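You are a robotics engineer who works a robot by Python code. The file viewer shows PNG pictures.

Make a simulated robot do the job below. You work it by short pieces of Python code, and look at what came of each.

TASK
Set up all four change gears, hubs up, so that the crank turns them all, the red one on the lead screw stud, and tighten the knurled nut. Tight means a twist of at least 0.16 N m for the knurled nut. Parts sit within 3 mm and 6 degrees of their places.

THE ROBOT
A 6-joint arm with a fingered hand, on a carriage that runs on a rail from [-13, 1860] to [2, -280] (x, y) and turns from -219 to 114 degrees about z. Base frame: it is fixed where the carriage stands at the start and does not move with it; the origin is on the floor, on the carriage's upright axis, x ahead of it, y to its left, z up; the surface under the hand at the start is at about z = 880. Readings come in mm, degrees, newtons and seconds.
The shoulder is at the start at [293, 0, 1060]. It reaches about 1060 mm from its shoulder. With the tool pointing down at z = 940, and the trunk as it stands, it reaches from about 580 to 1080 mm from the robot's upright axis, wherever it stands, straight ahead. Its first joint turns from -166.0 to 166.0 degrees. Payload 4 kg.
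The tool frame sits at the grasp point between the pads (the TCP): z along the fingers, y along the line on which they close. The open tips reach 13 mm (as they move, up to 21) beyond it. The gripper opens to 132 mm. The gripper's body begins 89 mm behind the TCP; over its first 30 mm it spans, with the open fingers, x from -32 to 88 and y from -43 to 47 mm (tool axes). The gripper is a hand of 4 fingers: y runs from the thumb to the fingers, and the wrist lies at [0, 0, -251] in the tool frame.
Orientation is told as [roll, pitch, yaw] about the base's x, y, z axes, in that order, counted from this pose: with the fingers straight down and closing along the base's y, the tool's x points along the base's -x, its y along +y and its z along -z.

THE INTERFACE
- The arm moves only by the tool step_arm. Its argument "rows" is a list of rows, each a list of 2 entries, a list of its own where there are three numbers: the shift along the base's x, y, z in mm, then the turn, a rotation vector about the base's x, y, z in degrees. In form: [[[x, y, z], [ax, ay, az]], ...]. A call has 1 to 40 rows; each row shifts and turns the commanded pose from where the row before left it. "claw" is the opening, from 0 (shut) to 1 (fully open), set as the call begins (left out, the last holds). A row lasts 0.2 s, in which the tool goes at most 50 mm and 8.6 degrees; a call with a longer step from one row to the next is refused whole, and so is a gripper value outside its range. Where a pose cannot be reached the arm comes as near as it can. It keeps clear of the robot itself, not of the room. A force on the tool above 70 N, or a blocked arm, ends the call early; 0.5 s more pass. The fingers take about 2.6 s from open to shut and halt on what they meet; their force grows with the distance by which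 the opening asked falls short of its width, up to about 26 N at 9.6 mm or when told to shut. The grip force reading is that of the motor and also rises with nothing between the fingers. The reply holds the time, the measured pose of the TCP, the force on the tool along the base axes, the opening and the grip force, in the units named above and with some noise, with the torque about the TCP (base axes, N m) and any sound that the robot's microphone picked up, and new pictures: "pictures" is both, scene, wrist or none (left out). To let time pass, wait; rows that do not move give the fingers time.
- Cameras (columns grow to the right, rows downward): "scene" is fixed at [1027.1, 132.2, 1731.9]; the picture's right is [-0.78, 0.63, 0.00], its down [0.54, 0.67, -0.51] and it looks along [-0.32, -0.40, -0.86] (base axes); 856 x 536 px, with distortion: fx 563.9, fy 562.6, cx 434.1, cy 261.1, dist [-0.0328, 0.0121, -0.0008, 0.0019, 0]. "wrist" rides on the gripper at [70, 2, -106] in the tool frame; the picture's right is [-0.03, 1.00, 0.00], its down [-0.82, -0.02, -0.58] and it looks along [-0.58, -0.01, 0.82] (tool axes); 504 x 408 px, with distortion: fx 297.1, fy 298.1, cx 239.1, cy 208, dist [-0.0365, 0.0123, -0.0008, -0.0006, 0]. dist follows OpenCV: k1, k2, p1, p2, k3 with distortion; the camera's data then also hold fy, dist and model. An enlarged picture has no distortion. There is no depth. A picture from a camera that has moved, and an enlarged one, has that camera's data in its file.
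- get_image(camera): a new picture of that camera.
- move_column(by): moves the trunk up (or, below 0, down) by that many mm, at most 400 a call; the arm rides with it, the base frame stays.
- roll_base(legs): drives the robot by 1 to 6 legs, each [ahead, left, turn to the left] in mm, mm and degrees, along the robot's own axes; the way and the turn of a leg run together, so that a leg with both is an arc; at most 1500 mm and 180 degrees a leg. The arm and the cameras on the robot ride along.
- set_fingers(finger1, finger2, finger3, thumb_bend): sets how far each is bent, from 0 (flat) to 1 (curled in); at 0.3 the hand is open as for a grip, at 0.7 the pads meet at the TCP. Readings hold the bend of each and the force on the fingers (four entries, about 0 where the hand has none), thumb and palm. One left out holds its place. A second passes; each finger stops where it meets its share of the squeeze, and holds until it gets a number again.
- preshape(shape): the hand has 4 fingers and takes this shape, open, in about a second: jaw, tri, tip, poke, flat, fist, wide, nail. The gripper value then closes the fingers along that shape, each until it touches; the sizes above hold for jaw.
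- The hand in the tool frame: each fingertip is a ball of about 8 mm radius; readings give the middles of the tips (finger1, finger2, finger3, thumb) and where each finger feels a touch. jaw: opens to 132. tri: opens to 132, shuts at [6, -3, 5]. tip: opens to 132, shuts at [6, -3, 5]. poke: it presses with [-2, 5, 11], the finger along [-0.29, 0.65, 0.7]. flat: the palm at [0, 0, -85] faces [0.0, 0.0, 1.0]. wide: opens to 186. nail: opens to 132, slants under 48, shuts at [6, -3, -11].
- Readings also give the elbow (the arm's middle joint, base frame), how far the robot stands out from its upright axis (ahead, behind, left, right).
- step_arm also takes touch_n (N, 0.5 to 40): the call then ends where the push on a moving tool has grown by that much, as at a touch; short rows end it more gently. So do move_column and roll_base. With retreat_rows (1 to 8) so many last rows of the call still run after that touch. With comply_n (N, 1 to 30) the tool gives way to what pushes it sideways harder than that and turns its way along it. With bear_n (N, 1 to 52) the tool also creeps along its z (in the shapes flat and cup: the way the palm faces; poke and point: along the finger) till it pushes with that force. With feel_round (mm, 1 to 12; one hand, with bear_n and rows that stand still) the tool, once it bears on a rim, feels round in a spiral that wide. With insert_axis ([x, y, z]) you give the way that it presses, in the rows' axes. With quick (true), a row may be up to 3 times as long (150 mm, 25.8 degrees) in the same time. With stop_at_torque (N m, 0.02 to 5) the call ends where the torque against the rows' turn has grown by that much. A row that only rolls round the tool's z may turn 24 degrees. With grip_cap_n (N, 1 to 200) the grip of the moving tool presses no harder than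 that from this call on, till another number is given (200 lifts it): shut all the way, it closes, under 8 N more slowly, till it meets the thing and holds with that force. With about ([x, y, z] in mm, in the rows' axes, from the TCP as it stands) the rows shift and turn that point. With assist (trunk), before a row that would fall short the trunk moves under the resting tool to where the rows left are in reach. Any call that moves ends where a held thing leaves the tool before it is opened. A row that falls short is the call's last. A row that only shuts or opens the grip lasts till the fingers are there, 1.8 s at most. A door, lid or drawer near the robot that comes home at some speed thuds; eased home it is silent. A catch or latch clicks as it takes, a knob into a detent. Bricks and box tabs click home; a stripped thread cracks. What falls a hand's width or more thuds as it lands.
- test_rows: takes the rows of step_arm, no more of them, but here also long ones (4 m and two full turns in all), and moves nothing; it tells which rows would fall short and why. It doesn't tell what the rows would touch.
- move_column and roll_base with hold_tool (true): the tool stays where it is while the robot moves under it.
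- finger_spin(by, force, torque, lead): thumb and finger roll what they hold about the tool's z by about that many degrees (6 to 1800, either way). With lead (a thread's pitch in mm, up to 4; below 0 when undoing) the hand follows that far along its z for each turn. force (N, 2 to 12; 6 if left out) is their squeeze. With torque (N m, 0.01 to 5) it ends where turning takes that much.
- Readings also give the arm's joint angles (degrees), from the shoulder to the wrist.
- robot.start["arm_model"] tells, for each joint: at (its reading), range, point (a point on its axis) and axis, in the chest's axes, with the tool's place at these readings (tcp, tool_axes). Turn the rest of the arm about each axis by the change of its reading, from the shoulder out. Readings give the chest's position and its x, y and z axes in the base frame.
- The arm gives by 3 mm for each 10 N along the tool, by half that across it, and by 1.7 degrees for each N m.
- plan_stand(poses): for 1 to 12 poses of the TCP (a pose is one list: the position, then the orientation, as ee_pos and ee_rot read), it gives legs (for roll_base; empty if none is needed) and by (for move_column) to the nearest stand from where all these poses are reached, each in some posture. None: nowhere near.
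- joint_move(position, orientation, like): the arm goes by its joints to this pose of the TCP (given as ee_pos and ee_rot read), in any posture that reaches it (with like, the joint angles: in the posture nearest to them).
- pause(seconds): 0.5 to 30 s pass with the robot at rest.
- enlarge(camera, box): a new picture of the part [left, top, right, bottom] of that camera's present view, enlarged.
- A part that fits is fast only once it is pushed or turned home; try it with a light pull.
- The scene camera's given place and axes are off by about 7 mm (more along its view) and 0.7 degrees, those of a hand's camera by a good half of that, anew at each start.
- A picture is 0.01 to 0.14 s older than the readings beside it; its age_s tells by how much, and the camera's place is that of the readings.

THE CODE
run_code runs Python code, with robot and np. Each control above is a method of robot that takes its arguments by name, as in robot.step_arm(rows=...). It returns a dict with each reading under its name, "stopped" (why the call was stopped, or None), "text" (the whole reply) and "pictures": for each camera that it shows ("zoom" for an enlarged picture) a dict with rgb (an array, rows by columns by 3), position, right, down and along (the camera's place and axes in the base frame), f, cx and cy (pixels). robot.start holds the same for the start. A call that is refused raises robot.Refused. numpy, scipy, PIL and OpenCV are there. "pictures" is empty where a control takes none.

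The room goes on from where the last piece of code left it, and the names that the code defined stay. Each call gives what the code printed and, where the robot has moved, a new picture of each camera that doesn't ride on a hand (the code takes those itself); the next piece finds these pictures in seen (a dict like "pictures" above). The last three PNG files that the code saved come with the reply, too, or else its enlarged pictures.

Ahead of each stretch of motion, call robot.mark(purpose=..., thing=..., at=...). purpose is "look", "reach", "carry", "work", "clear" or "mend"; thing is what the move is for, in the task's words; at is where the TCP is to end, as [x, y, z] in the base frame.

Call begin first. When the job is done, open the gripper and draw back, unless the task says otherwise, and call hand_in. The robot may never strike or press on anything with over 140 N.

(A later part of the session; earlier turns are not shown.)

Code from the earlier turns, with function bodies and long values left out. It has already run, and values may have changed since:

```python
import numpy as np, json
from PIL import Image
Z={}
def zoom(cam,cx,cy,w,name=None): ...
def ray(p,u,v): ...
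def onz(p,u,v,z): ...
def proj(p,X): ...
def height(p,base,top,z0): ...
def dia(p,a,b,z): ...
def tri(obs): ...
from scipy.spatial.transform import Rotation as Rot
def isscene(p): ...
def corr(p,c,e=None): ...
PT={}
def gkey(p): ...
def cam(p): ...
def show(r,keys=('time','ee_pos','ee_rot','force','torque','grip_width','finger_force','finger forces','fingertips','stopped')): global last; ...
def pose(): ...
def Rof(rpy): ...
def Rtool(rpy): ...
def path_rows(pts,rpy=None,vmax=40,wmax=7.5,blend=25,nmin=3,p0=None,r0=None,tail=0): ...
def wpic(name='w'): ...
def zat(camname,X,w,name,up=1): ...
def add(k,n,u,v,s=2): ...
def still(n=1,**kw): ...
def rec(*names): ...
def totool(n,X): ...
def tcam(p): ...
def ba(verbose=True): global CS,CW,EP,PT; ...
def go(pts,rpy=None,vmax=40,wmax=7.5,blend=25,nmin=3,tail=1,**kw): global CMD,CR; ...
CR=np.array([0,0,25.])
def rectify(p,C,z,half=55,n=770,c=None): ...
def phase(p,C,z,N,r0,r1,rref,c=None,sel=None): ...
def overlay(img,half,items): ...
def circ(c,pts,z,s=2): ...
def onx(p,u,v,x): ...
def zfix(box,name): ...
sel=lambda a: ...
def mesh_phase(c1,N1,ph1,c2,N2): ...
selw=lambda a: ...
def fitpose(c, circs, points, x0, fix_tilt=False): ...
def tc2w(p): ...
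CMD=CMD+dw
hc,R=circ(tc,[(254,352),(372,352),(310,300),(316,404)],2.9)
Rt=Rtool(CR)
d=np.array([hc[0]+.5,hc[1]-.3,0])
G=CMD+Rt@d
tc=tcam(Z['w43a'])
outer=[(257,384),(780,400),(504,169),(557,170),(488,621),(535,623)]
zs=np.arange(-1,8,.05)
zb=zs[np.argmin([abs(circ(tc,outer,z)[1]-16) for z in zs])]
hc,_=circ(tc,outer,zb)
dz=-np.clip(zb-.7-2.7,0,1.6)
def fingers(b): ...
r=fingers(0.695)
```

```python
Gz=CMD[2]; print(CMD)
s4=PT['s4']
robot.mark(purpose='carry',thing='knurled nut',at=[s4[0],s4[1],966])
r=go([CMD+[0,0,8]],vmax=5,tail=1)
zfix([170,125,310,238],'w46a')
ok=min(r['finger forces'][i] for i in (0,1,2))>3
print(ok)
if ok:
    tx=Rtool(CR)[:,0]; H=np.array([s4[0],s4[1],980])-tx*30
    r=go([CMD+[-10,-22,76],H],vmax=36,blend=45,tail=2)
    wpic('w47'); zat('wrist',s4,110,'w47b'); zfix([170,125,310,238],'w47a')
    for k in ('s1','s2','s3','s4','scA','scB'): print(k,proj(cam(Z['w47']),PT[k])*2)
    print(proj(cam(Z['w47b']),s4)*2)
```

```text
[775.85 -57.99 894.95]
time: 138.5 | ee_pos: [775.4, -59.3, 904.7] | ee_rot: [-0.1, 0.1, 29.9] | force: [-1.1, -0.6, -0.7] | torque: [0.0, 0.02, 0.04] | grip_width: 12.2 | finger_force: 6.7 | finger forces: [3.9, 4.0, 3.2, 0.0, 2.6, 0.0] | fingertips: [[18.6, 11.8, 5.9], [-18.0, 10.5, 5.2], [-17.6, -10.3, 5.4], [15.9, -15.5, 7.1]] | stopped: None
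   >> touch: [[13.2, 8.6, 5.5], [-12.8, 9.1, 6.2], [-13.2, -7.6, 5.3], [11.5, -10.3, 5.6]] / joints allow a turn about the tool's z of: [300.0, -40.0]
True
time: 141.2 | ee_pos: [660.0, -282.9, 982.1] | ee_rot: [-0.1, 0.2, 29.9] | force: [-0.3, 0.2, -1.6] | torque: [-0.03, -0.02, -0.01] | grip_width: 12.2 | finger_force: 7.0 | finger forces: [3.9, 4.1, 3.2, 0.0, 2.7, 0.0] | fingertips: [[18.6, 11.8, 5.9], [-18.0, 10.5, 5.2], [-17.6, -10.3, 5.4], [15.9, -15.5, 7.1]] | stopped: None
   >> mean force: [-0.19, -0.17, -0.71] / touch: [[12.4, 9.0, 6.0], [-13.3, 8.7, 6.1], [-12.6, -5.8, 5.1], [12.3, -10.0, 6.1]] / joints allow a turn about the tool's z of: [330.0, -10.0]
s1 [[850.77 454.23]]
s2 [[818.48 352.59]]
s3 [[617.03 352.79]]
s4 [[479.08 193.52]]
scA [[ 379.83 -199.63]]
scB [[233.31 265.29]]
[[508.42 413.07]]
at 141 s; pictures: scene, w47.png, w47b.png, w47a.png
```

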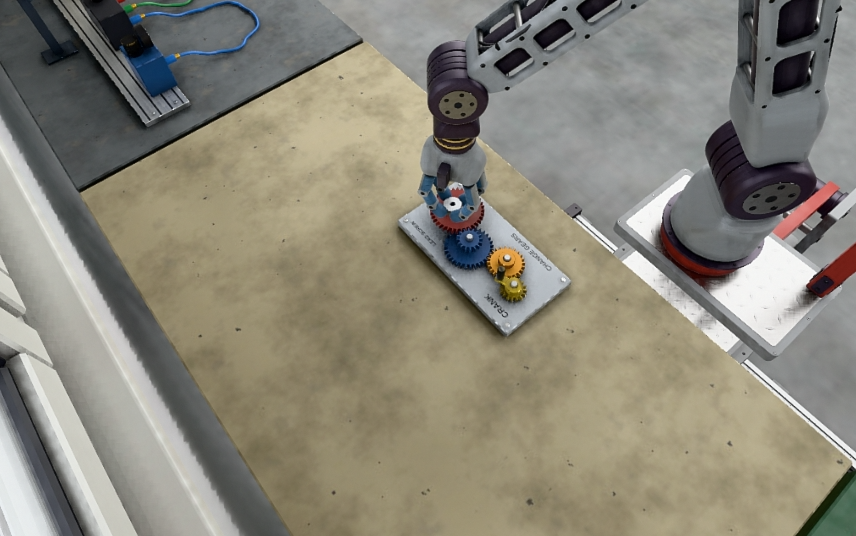

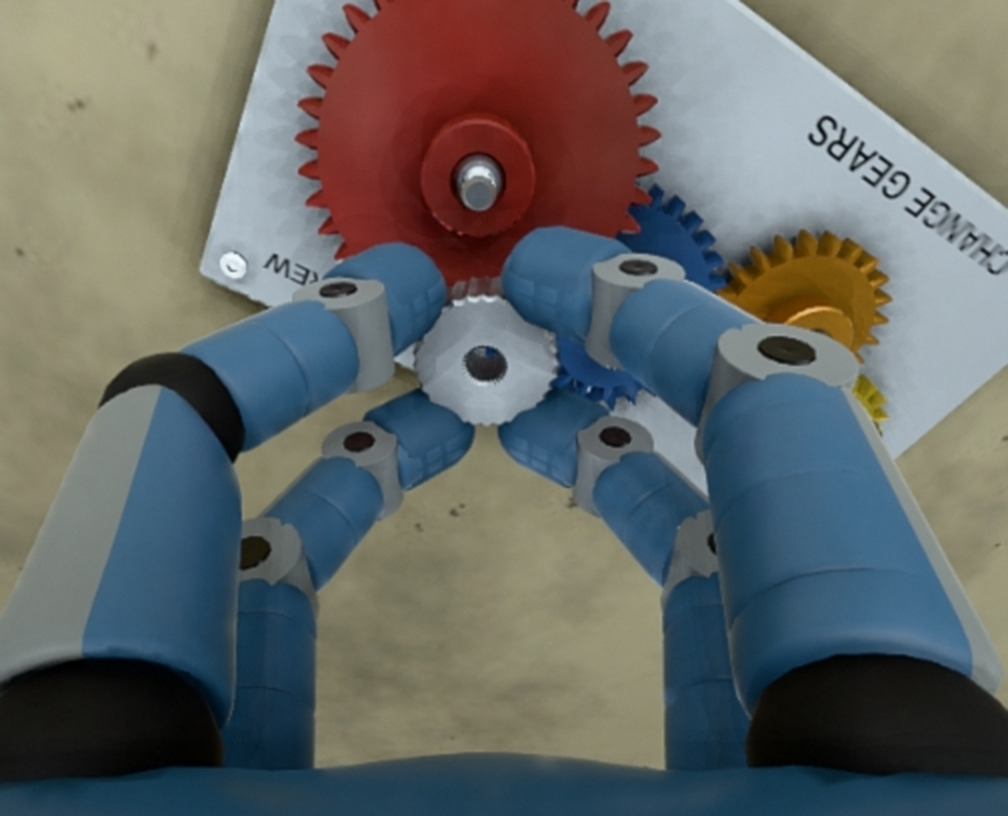

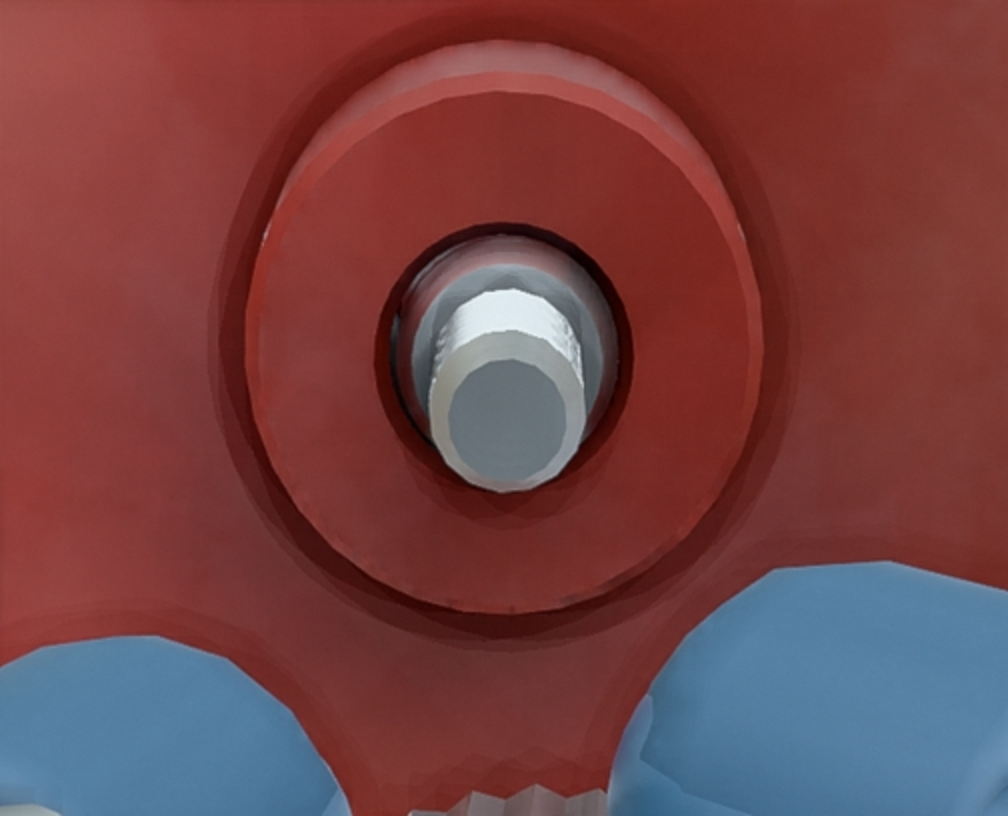

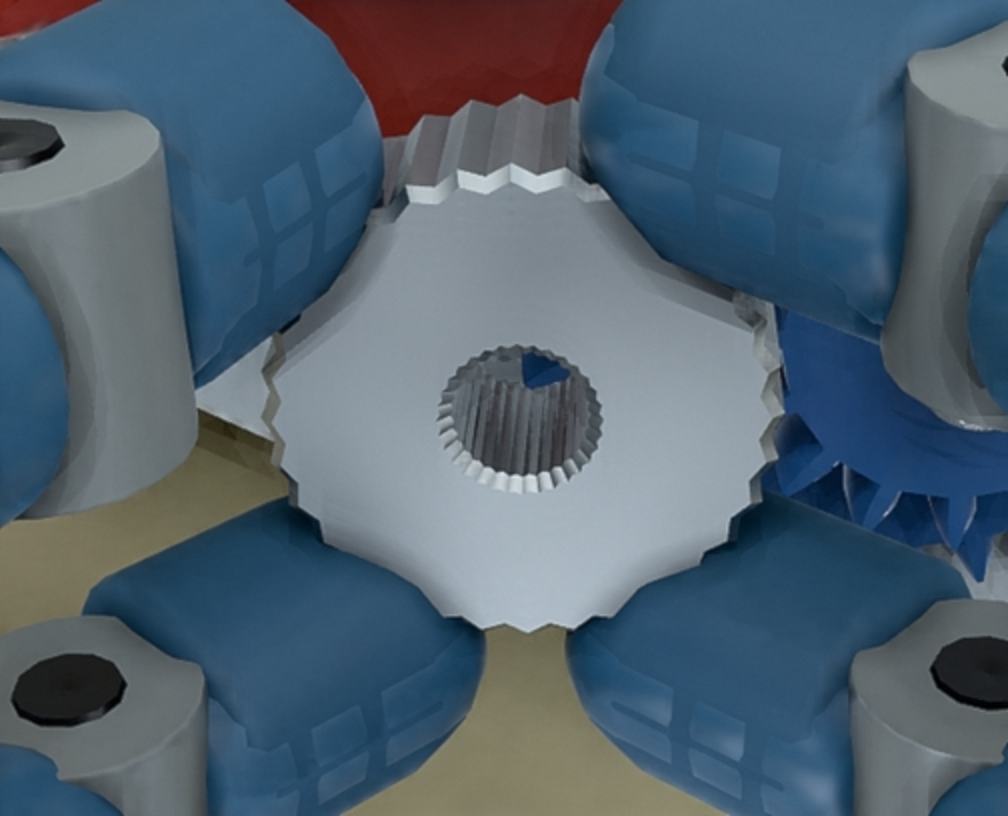

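```python
def tip(k,z): a=np.radians(11.25*k); return (16*np.cos(a),16*np.sin(a),z)
def nutfit(n,circs,pts,x0=(0,0,3)):
    x,res=fitpose(tcam(Z[n]),circs,pts,list(x0)); print(n,x,np.abs(res).max()); return x
x43=nutfit('w43a',[(5.05,0,[(435,418),(602,416),(519,346),(519,489)]),(16,.7,[(257,384),(780,400),(488,621),(535,623)])],[(tip(0,.7),(504,169)),(tip(1,.7),(557,170)),(tip(-1,.7),(450,177)),(tip(0,13.3),(503,88)),(tip(1,13.3),(553,89)),(tip(-1,13.3),(453,95))])
x47=nutfit('w47a',[(5.05,0,[(437,418),(603,417),(520,345),(524,493)]),(16,.7,[(262,372),(261,415),(783,412),(527,632),(483,630)])],[(tip(0,.7),(512,164)),(tip(1,.7),(565,168)),(tip(-1,.7),(458,172)),(tip(0,13.3),(522,95)),(tip(1,13.3),(573,99)),(tip(-1,13.3),(472,99))])
zat('scene',CMD,70,'hand47'); zat('wrist',PT['scB'],100,'w47c'); print(proj(cam(Z['w47c']),PT['scB'])*2)
```

```text
w43a [-0.23  0.58  3.86 -0.18 -0.23 -1.97] 1.0504246059348255
w47a [-0.21  0.64  3.64 -3.36 -3.42 -0.72] 1.1641063257975048
[[514.02 412.57]]
at 141 s; pictures: hand47.png, w47c.png
```

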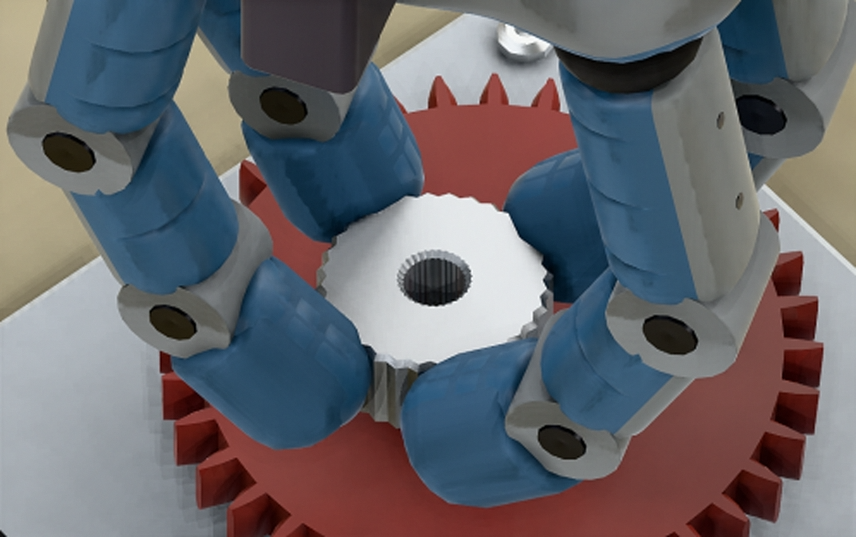

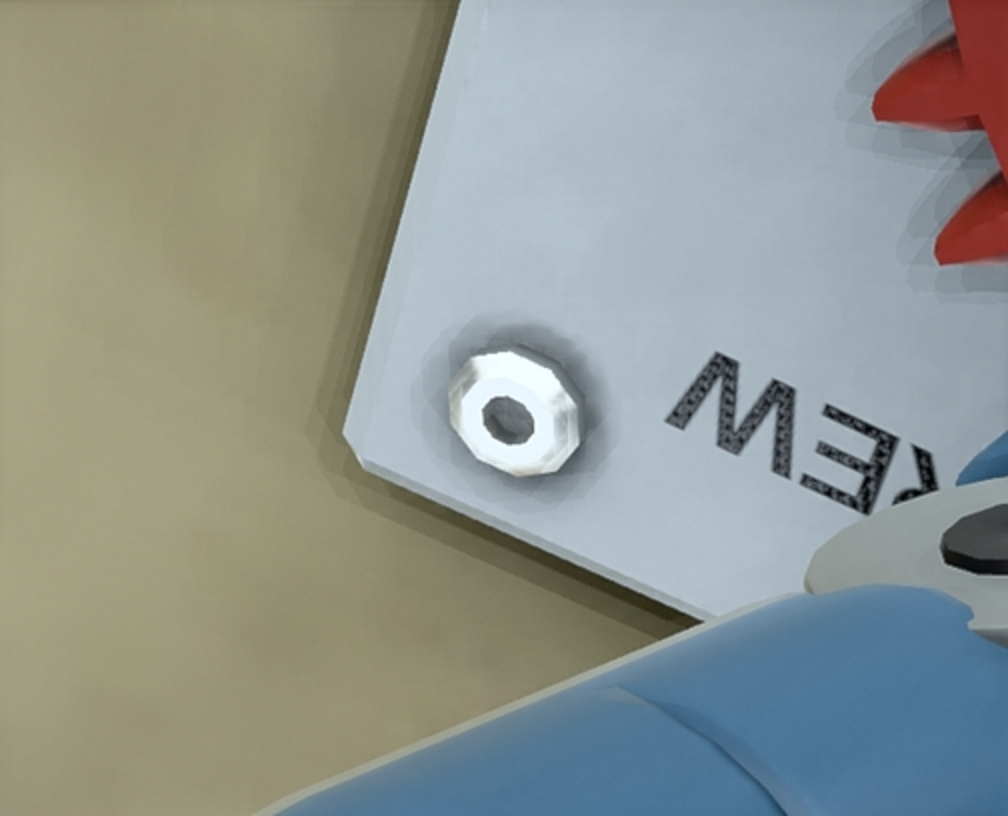

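```python
add('s4','w47b',506.5,420); add('scB','w47c',508,420); add('nuthov','w47a',520.5,419); add('nuthov','hand47',434,277,1)
ba(False)
A,o=tc2w(Z['w47'])
axt=Rot.from_rotvec(np.radians([-3.3,-3.3,0])).as_matrix()[:,2]
top=A@x47[:3]+o; print('top',top,PT['nuthov'],'axis',A@axt,'tcp',o,CMD,'stud',PT['s4'])
top=(top+PT['nuthov'])/2
bot=top+14*(A@axt); off=bot-CMD        # nut bottom from commanded TCP
a=A@axt; rv=np.cross(a,[0,0,-1.]); rv*=np.arcsin(np.linalg.norm(rv))/np.linalg.norm(rv); dR=Rot.from_rotvec(rv)
newr=(dR*Rof(CR)).as_euler('xyz',degrees=True)
off2=dR.apply(bot-o)+(o-CMD); NB=dR.apply(bot-o)
T=PT['s4']-off2; print(np.degrees(rv),newr,T)
robot.mark(purpose='carry',thing='knurled nut',at=list(T-[0,0,1.5]))
r=go([T+[0,0,9],T+[0,0,3.5]],list(newr),vmax=12,blend=4,tail=2)
wpic('w48'); zfix([170,125,310,238],'w48a'); zat('scene',PT['s4'],70,'hand48'); zat('wrist',PT['scB'],100,'w48c'); print(proj(cam(Z['w48c']),PT['scB'])*2)
```

```text
res s3 w35a [-2.71  1.05]
cost 34.9 CS [-1.58 -0.15  9.2  -0.1  -0.32  0.06] CW [-0.98  3.41  0.29  0.04  0.17  0.1 ]
top [ 658.83 -283.19  978.49] [ 658.47 -283.38  979.15] axis [ 0.02  0.08 -1.  ] tcp [ 658.97 -283.84  982.14] [ 659.65 -283.19  980.  ] stud [ 633.71 -298.2   951.49]
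[-4.39  1.22  0.  ] [-3.19  3.25 29.91] [ 634.79 -297.86  966.69]
time: 143.0 | ee_pos: [637.0, -299.0, 973.1] | ee_rot: [-3.3, 3.5, 29.8] | force: [0.2, -0.6, -1.4] | torque: [0.0, 0.0, 0.0] | grip_width: 11.2 | finger_force: 8.8 | finger forces: [5.1, 4.9, 4.0, 0.1, 4.8, 0.0] | fingertips: [[17.9, 9.4, 5.2], [-18.5, 8.6, 6.6], [-18.4, -12.9, 5.9], [16.6, -17.3, 9.7]] | stopped: None
   >> mean force: [-0.15, 0.22, -1.06] / touch: [[14.4, 6.0, 5.8], [-12.9, 5.8, 6.2], [-12.9, -10.3, 6.5], [11.9, -12.3, 7.7]] / joints allow a turn about the tool's z of: [320.0, -10.0]
[[508.27 416.08]]
at 143 s; pictures: scene, w48a.png, hand48.png, w48c.png
```

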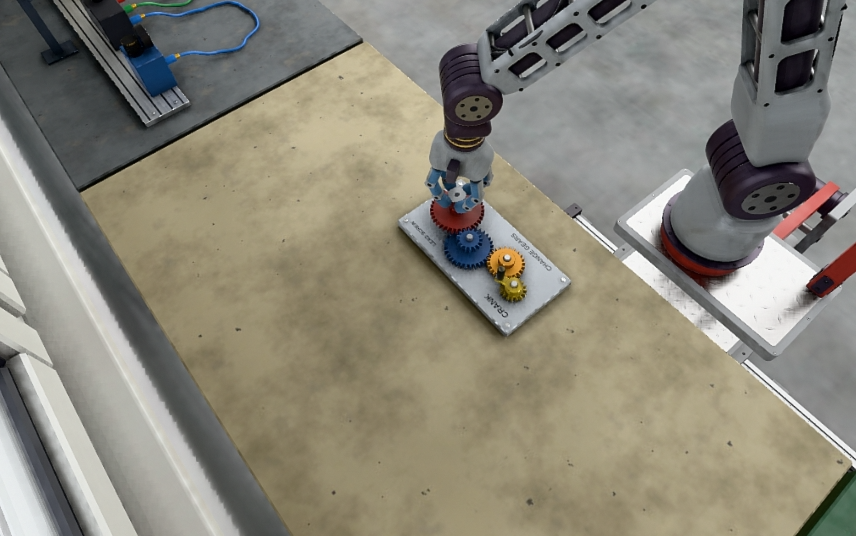

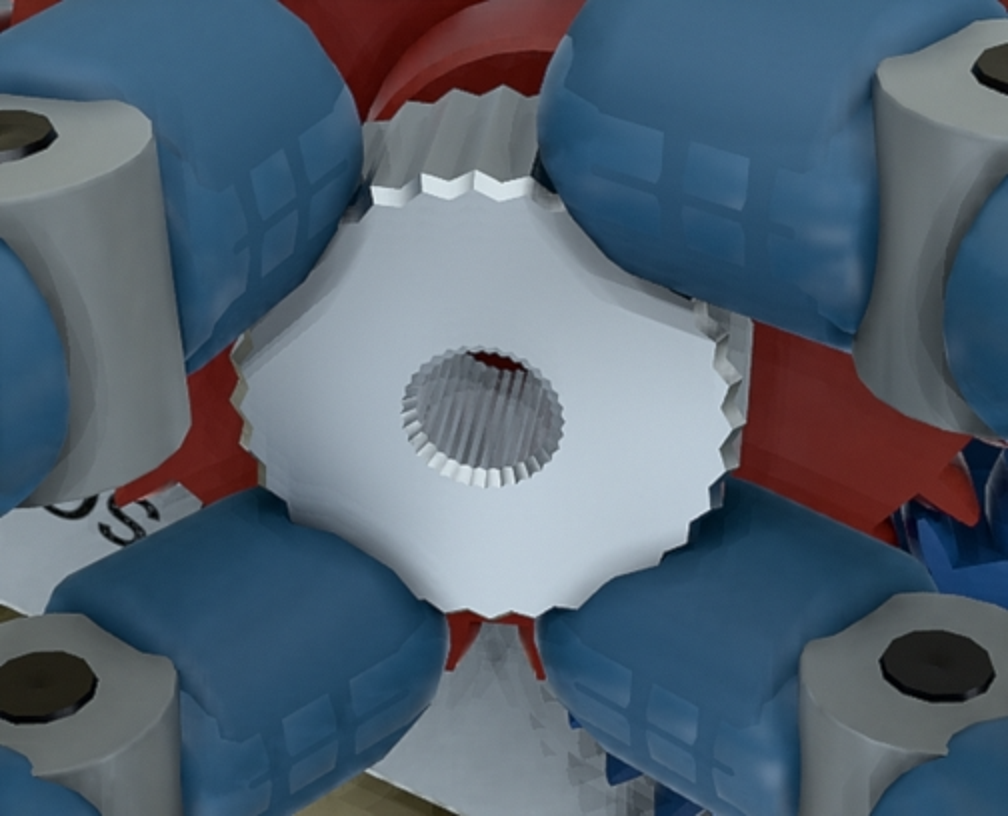

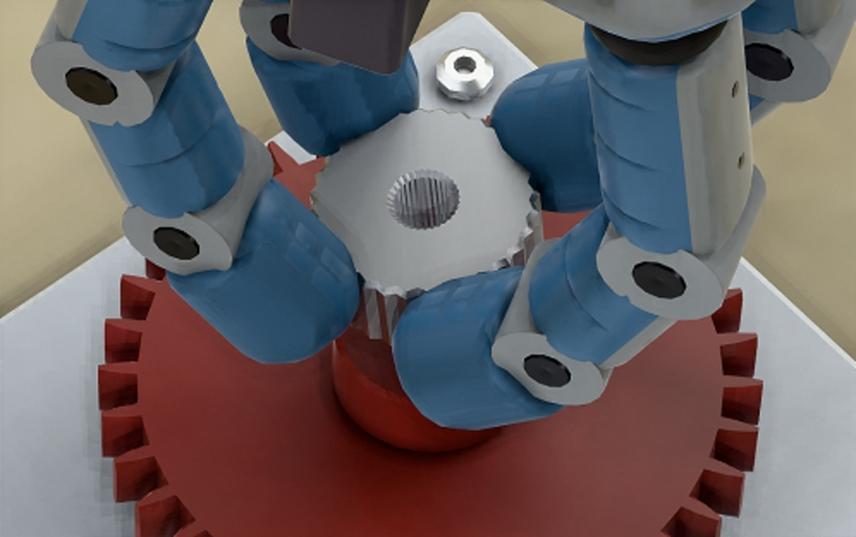

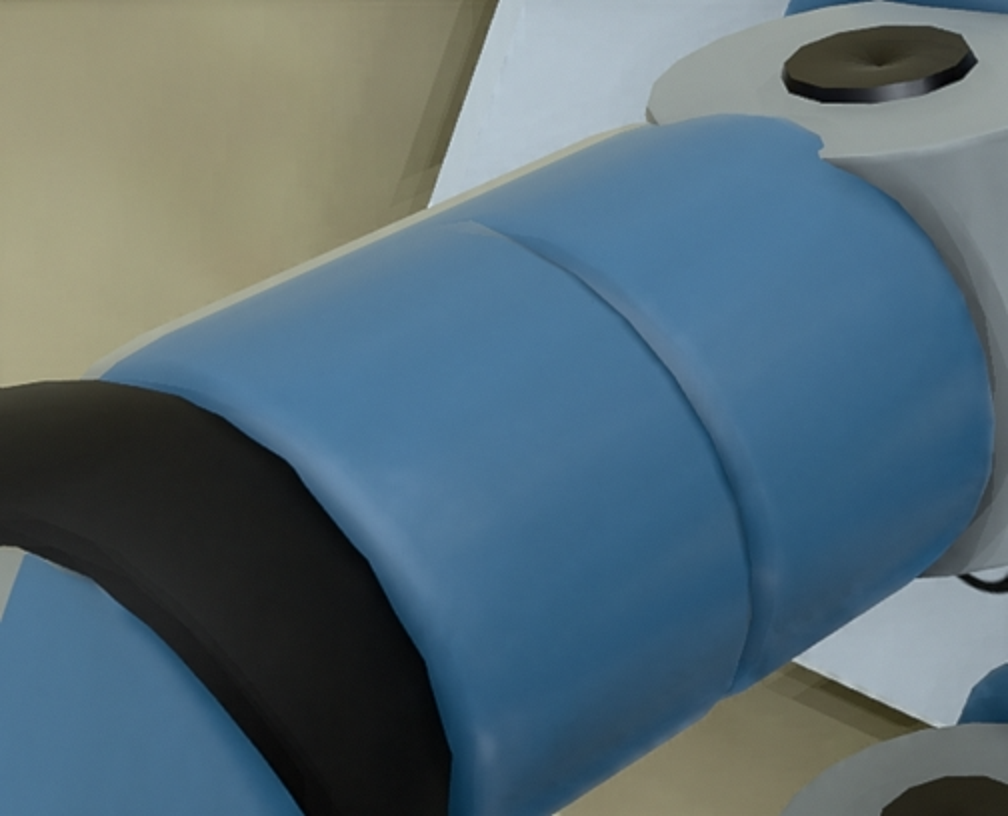

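```python
x48=nutfit('w48a',[(5.05,0,[(401,410),(565,418),(482,345),(486,488)]),(16,.7,[(230,402),(231,352),(742,422),(739,378),(512,617),(466,617)])],[(tip(0,.7),(475,170)),(tip(1,.7),(529,176)),(tip(-1,.7),(421,174)),(tip(0,13.3),(503,85)),(tip(-1,13.3),(453,88)),(tip(-2,.7),(371,187)),(tip(-2,13.3),(408,100))])
add('nuthov2','w48a',483,416); add('nuthov2','hand48',423.5,199.5,1)
zfix([130,0,350,178],'w48d')
Image.fromarray(Z['w48']['rgb']).resize((1008,816),Image.LANCZOS).save('w48.png')
for k in ('s1','s2','s3','s4','scA','scB'): print(k,proj(cam(Z['w48']),PT[k])*2)
print(tri([(cam(Z['hand48']),(423.5,199.5)),(cam(Z['w48a']),(483/2,416/2))]))
```

```text
w48a [-0.46 -1.7   4.54 -7.66  0.79  0.07] 1.8158009767833683
s1 [[860.48 557.95]]
s2 [[824.52 462.01]]
s3 [[622.04 461.08]]
s4 [[487.92 326.37]]
scA [[410.62 -28.55]]
scB [[262.17 358.29]]
(array([ 635.97, -299.39,  969.53]), array([0.11, 0.11]))
at 143 s; pictures: w48d.png, w48.png
```

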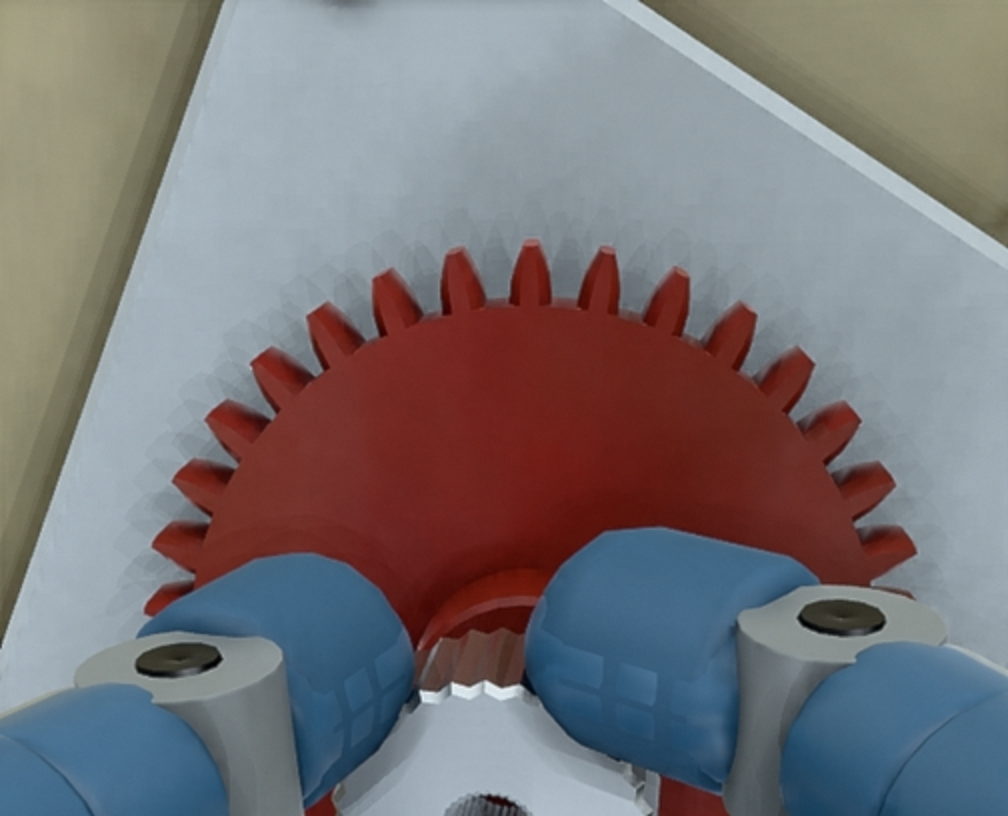

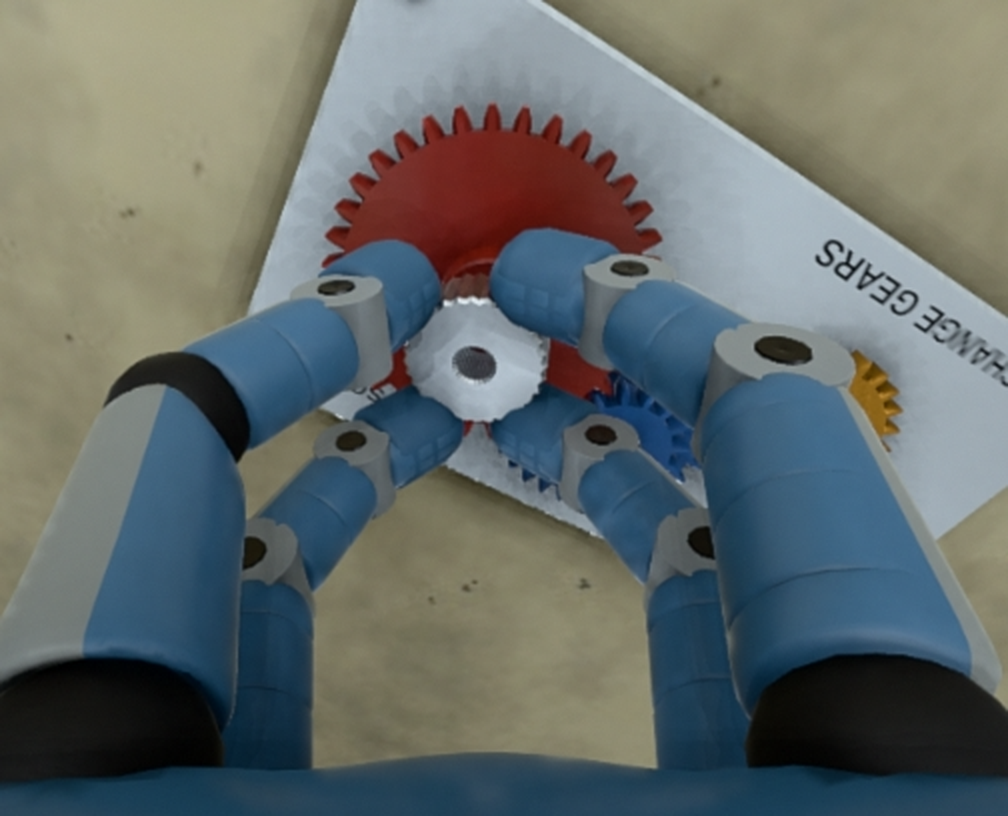

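```python
c=cam(Z['w48d'])
rc,R=circ(c,[(530,305),(420,324),(637,325),(325,368),(735,372),(243,457),(822,460),(208,522),(857,522)],926.9); print('red centre',rc,R,PT['s4'])
A,o=tc2w(Z['w48'])
axt=Rot.from_rotvec(np.radians([-7.5,1.0,0])).as_matrix()[:,2]
top=A@x48[:3]+o; a=A@axt; print('top',top,'axis',a,'tcp',o,CMD)
top_t=tri([(cam(Z['hand48']),(423.5,199.5)),(cam(Z['w48a']),(483/2,416/2))])[0]
print('scene only',onz(cam(Z['hand48']),423.5,199.5,968.5),onz(cam(Z['hand48']),423.5,199.5,969.5))
```

```text
red centre [ 635.5  -297.46  926.9 ] 42.936983692450475 [ 633.71 -298.2   951.49]
top [ 636.21 -299.55  969.35] axis [-0.1   0.02 -0.99] tcp [ 635.07 -297.94  973.8 ] [ 634.79 -297.86  970.19]
scene only [ 635.38 -299.88  968.5 ] [ 635.9  -299.32  969.5 ]
at 143 s; pictures: none, as the robot has not moved
```

```python
top=np.array([635.15,-300.15,967.9]); o=CMD+np.array([-.68,-.65,2.14])
bot=top+14*a
rv=np.cross(a,[0,0,-1.]); rv*=np.arcsin(np.linalg.norm(rv))/np.linalg.norm(rv); dR=Rot.from_rotvec(rv)
newr=(dR*Rof(CR)).as_euler('xyz',degrees=True); NB=dR.apply(bot-o)
T=PT['s4']-NB-(o-CMD); print(np.degrees(rv),newr,T,NB)
r=go([T+[0,0,2]],list(newr),wmax=3,nmin=3,tail=0)
r=go([T+[0,0,-5]],vmax=1.6,touch_n=3,tail=0)
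print(CMD,CMD-T)
wpic('w49'); zfix([170,125,310,238],'w49a'); zat('scene',PT['s4'],70,'hand49');
```

```text
[-1.37 -6.02 -0.  ] [-7.38 -1.29 29.84] [ 632.89 -295.81  967.6 ] [  1.5   -1.74 -18.26]
time: 144.2 | ee_pos: [634.5, -296.7, 969.5] | ee_rot: [-7.3, -1.4, 29.8] | force: [1.1, 0.0, -1.1] | torque: [0.01, -0.02, -0.01] | grip_width: 11.1 | finger_force: 10.2 | finger forces: [5.5, 5.0, 4.3, 0.1, 4.8, 0.0] | fingertips: [[18.1, 8.2, 4.9], [-17.9, 7.7, 5.7], [-18.4, -12.9, 5.9], [16.6, -17.3, 9.7]] | stopped: None
   >> touch: [[13.7, 4.6, 5.4], [-12.7, 5.8, 7.1], [-14.0, -10.2, 4.5], [11.9, -12.4, 7.4]] / joints allow a turn about the tool's z of: [330.0, -10.0]
time: 145.8 | ee_pos: [632.1, -296.1, 963.8] | ee_rot: [-7.4, -1.1, 29.8] | force: [-0.3, -0.6, -1.3] | torque: [0.01, 0.02, -0.04] | grip_width: 11.1 | finger_force: 10.3 | finger forces: [5.9, 4.7, 4.3, 0.0, 5.0, 0.1] | fingertips: [[18.1, 8.2, 4.9], [-17.9, 7.7, 5.7], [-18.4, -12.9, 5.9], [16.6, -17.3, 9.7]] | stopped: None
   >> touch: [[14.6, 5.0, 5.2], [-12.8, 6.2, 6.3], [-13.2, -10.2, 4.7], [12.4, -13.3, 8.0]] / joints allow a turn about the tool's z of: [330.0, -10.0]
[ 632.89 -295.81  962.6 ] [ 0.  0. -5.]
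at 146 s; pictures: scene, w49.png, w49a.png, hand49.png
```

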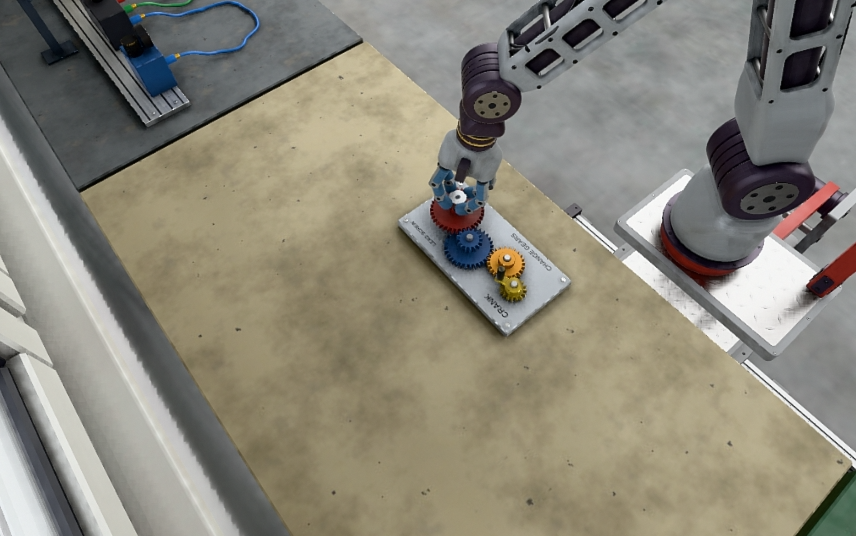

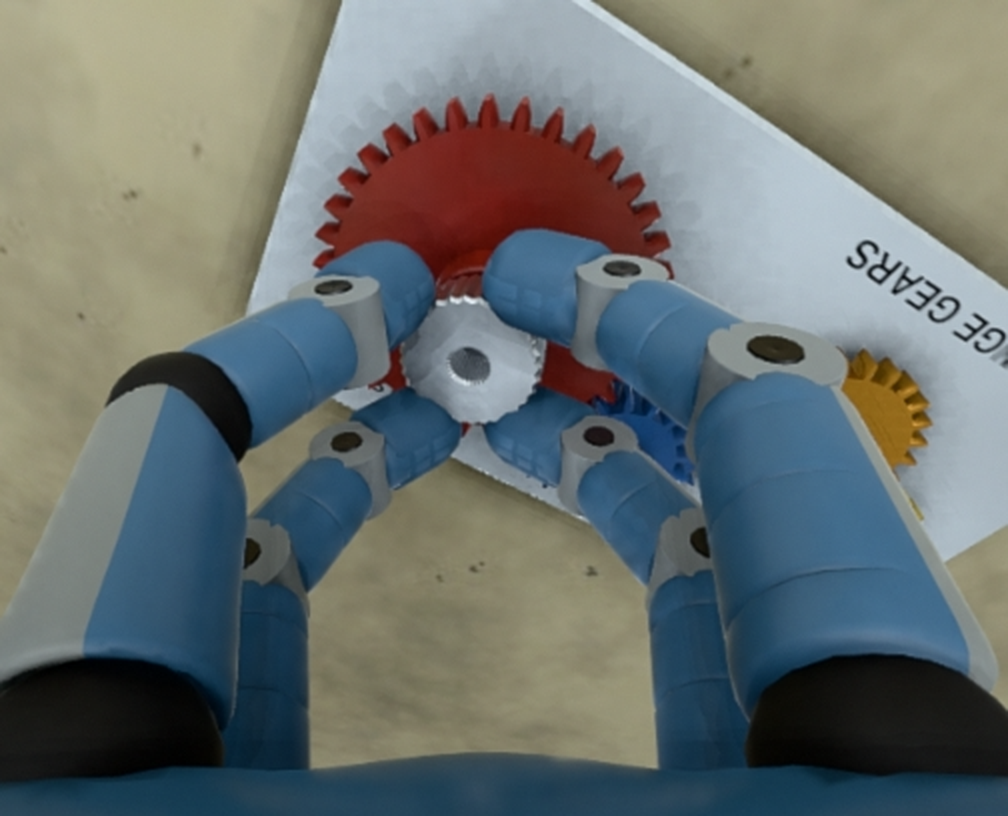

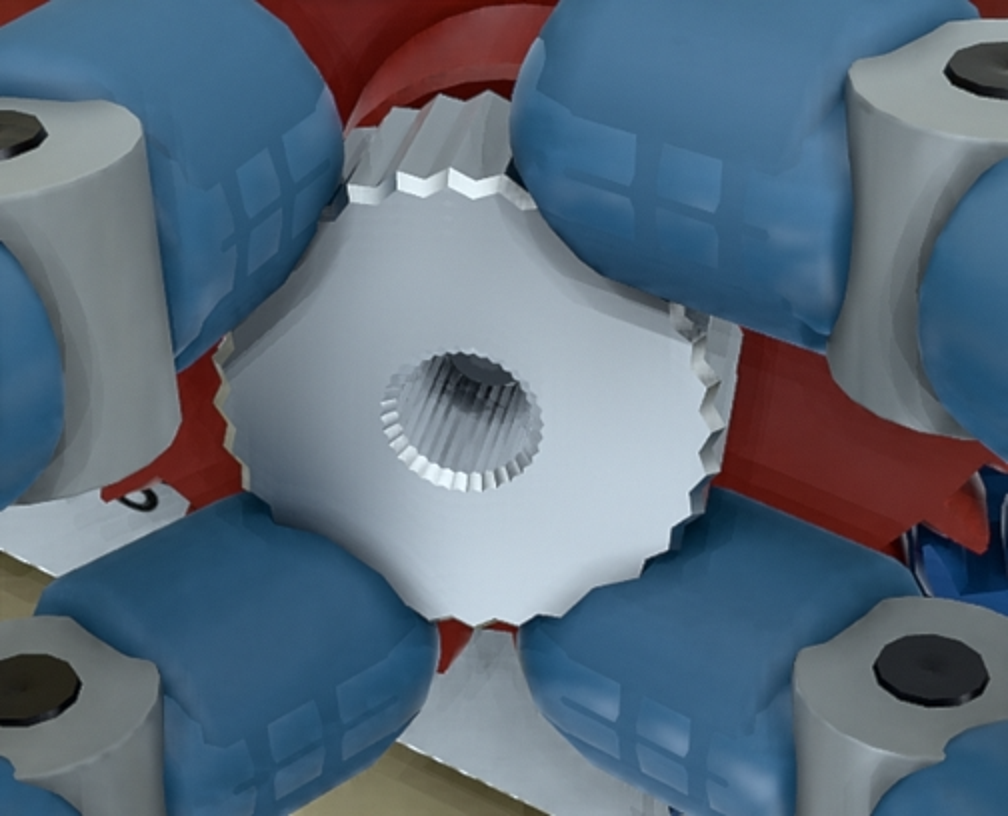

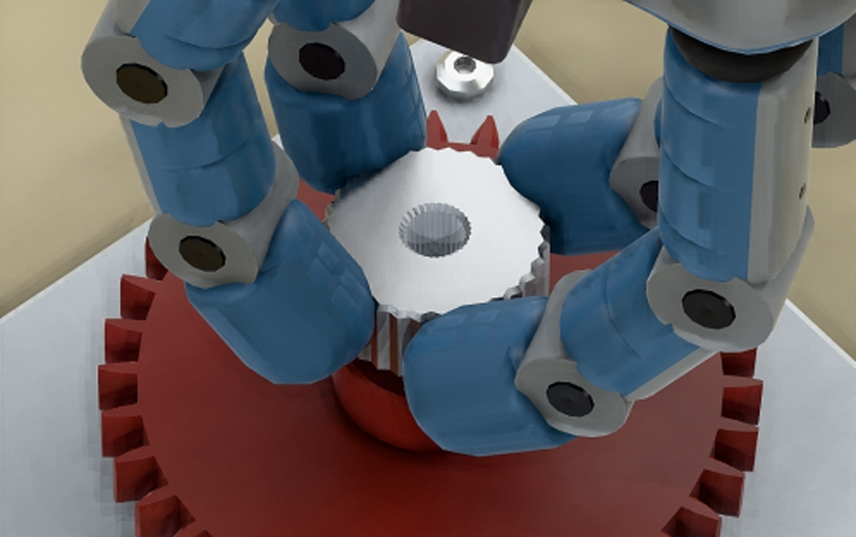

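```python
x49=nutfit('w49a',[(5.05,0,[(381,412),(543,426),(461,348),(466,491)]),(16,.7,[(216,352),(217,400),(722,428),(720,470),(475,629),(520,626)])],[(tip(0,.7),(449,167)),(tip(1,.7),(501,174)),(tip(-1,.7),(396,173)),(tip(0,13.3),(489,90)),(tip(-1,13.3),(441,93)),(tip(-2,.7),(346,185)),(tip(-2,13.3),(394,106))])
A,o=tc2w(Z['w49']); a=A@Rot.from_rotvec(np.radians([x49[3]+.2,x49[4]+.2,0])).as_matrix()[:,2]; print('axis',a,np.degrees(np.arccos(-a[2])),o,CMD)
print(tri([(cam(Z['hand49']),(435,230)),(cam(Z['w49a']),(462/2,420/2))]))
for z in (958,959,960,961): print(onz(cam(Z['hand49']),435,230,z))
```

```text
w49a [ -0.3   -2.89   3.98 -10.95  -1.42  -1.59] 1.493565046034142
axis [ 0.01  0.07 -1.  ] 4.314820699200482 [ 631.93 -295.84  964.44] [ 632.89 -295.81  962.6 ]
(array([ 633.79, -298.72,  961.34]), array([0.18, 0.18]))
[ 632.15 -300.75  958.  ]
[ 632.67 -300.19  959.  ]
[ 633.18 -299.63  960.  ]
[ 633.69 -299.08  961.  ]
at 146 s; pictures: none, as the robot has not moved
```

```python
top=np.array([633.8,-298.7,961.3]); mid=top+10*a
o=np.array([632.1,-296.3,964.6])
rv=np.cross(a,[0,0,-1.]); rv*=np.arcsin(np.linalg.norm(rv))/np.linalg.norm(rv); dR=Rot.from_rotvec(rv)
newr=(dR*Rof(CR)).as_euler('xyz',degrees=True)
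T=CMD+(mid+dR.apply(o-mid)-o)+np.r_[(PT['s4']-mid)[:2],0]; print(newr,T-CMD)
r=go([T],list(newr),wmax=2,nmin=3,tail=0)
r=go([T+[0,0,-6]],vmax=1.5,touch_n=3,tail=0)
print(CMD,CMD-T)
wpic('w50'); zfix([170,125,310,238],'w50a'); zat('scene',PT['s4'],70,'hand50');
```

```text
[-10.83   1.21  29.84] [-0.06  0.74 -0.15]
time: 147.1 | ee_pos: [634.6, -297.8, 963.8] | ee_rot: [-11.0, 1.3, 29.7] | force: [3.3, -4.1, -2.9] | torque: [-0.02, 0.03, -0.02] | grip_width: 13.4 | finger_force: 5.7 | finger forces: [2.2, 0.7, 5.6, 0.0, 2.8, 0.0] | fingertips: [[17.9, 11.8, 5.0], [-18.2, 13.1, 4.6], [-18.5, -10.3, 6.2], [16.6, -14.1, 9.7]] | stopped: None
   >> touch: [[12.9, 9.3, 5.7], [-11.3, 9.4, 6.4], [-14.5, -7.6, 6.1], [12.0, -11.0, 7.6]] / joints allow a turn about the tool's z of: [320.0, -20.0]
time: 148.4 | ee_pos: [633.0, -296.9, 965.2] | ee_rot: [-10.9, 1.2, 29.8] | force: [-0.5, 1.5, -0.3] | torque: [0.01, 0.06, -0.02] | grip_width: 11.2 | finger_force: 9.9 | finger forces: [5.3, 5.0, 5.4, 0.0, 4.3, 0.0] | fingertips: [[18.6, 9.8, 6.5], [-17.6, 10.3, 6.9], [-18.4, -12.0, 5.2], [15.4, -16.1, 9.9]] | stopped: stopped in row 4: the force on the tool changed by as much as was asked; the commanded pose now lies on the row's line, as far along as the tool got
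   >> touch: [[13.4, 6.9, 7.4], [-12.6, 7.3, 6.8], [-13.7, -8.2, 5.6], [12.3, -11.7, 9.6]] / joints allow a turn about the tool's z of: [320.0, -20.0] / stopped in row 4: the force on the tool changed by as much as was asked; the commanded pose now lies on the row's line, as far along as the tool got
[ 632.82 -295.07  962.46] [0. 0. 0.]
at 148 s; pictures: scene, w50.png, w50a.png, hand50.png
```

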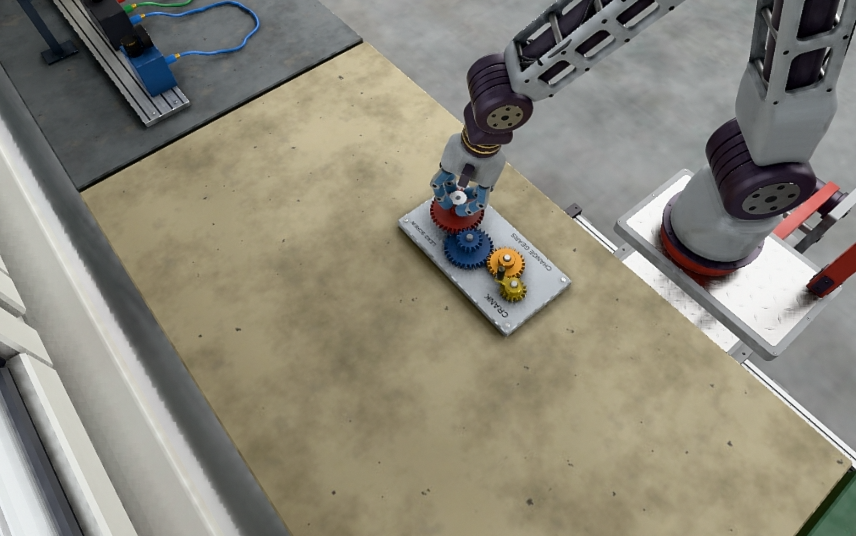

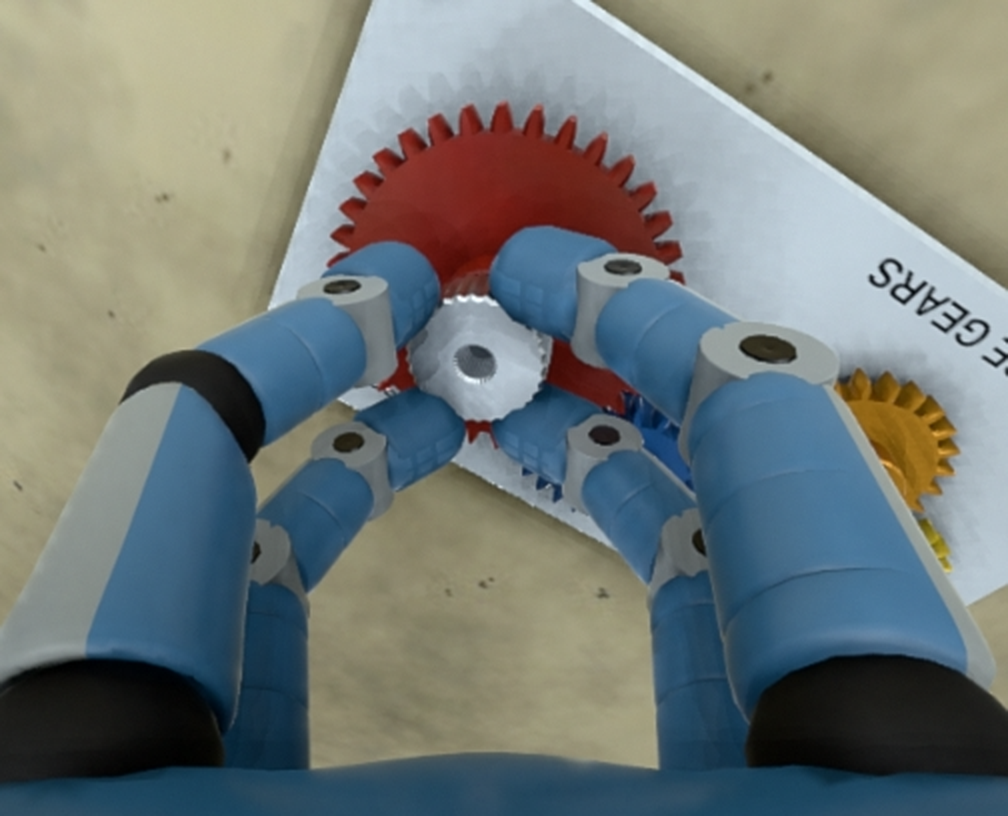

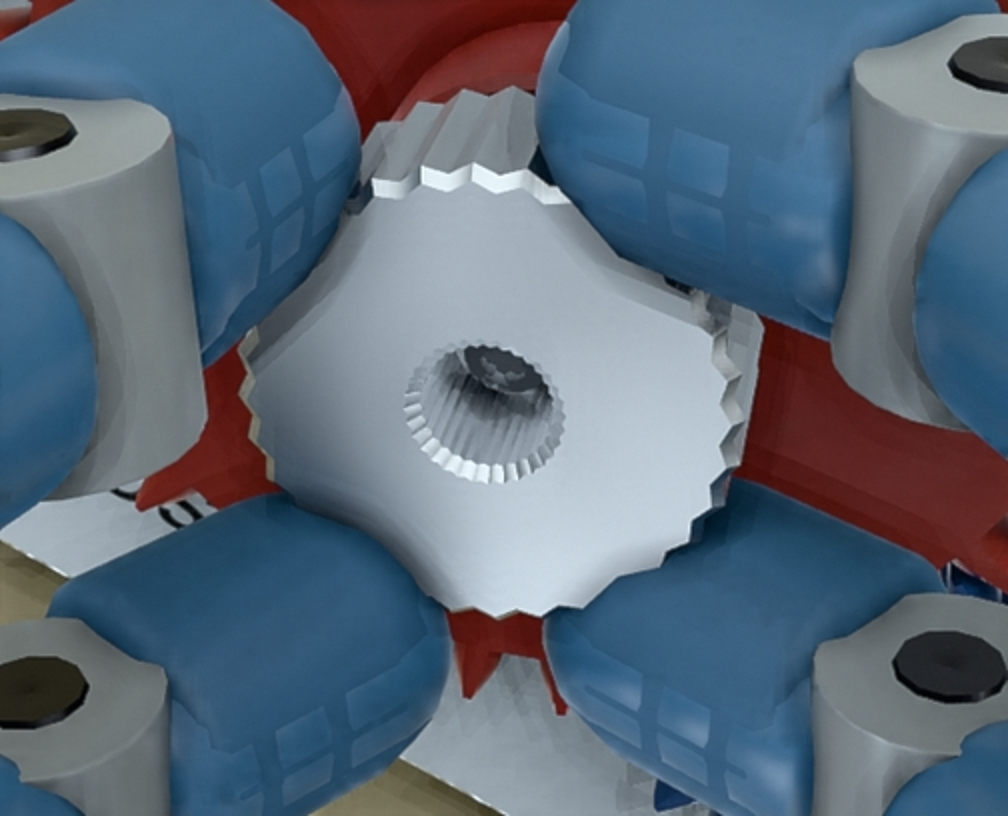

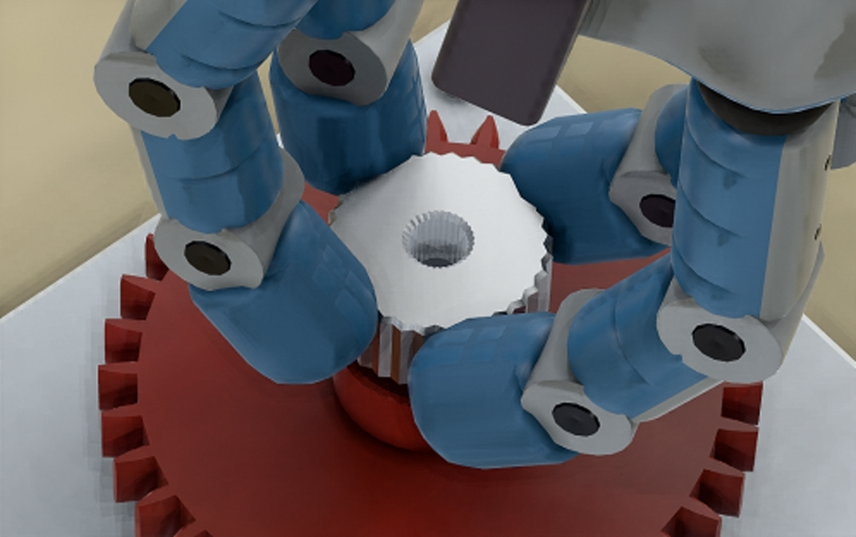

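```python
robot.mark(purpose='work',thing='knurled nut',at=[633.9,-298.2,960])
r=fingers(0.61)
print(tri([(cam(Z['hand50']),(438,239)),(cam(Z['w50a']),(485/2,411/2))]))
P=pose()[0]; print(P,CMD)
CMD=np.array([632.82,-295.07,962.0])
T=np.array([634.3,-297.7,959.0])
r=go([T],[0,0,30],wmax=4,nmin=4,tail=2)
wpic('w51'); zfix([170,125,310,238],'w51a'); zat('scene',PT['s4'],70,'hand51');
```

```text
time: 149.7 | ee_pos: [633.8, -296.3, 962.4] | ee_rot: [-11.0, 1.1, 29.7] | force: [-0.3, -0.4, -0.3] | torque: [0.03, 0.0, -0.03] | grip_width: 30.6 | finger_force: 0.1 | finger forces: [0.0, 0.0, 0.0, 0.0, 0.0, 0.1] | fingertips: [[18.3, 21.9, 5.2], [-18.3, 21.8, 4.8], [-18.9, -23.0, 5.3], [17.8, -23.1, 5.1]] | stopped: None
   >> mean force: [0.24, 0.23, 0.11]
(array([ 633.55, -298.15,  959.59]), array([0.27, 0.27]))
[ 633.8 -296.3  962.4] [ 632.82 -295.07  962.46]
time: 151.2 | ee_pos: [633.5, -298.6, 959.9] | ee_rot: [0.0, -0.1, 29.9] | force: [0.1, -0.6, 0.4] | torque: [-0.01, 0.01, 0.0] | grip_width: 30.6 | finger_force: 0.1 | finger forces: [0.0, 0.0, 0.0, 0.1, 0.0, 0.0] | fingertips: [[18.1, 22.6, 5.0], [-17.7, 23.2, 5.9], [-18.9, -23.0, 5.3], [17.8, -23.1, 5.1]] | stopped: None
   >> mean force: [-0.02, 0.08, -0.33] / joints allow a turn about the tool's z of: [330.0, -10.0]
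at 151 s; pictures: scene, w51.png, w51a.png, hand51.png
```

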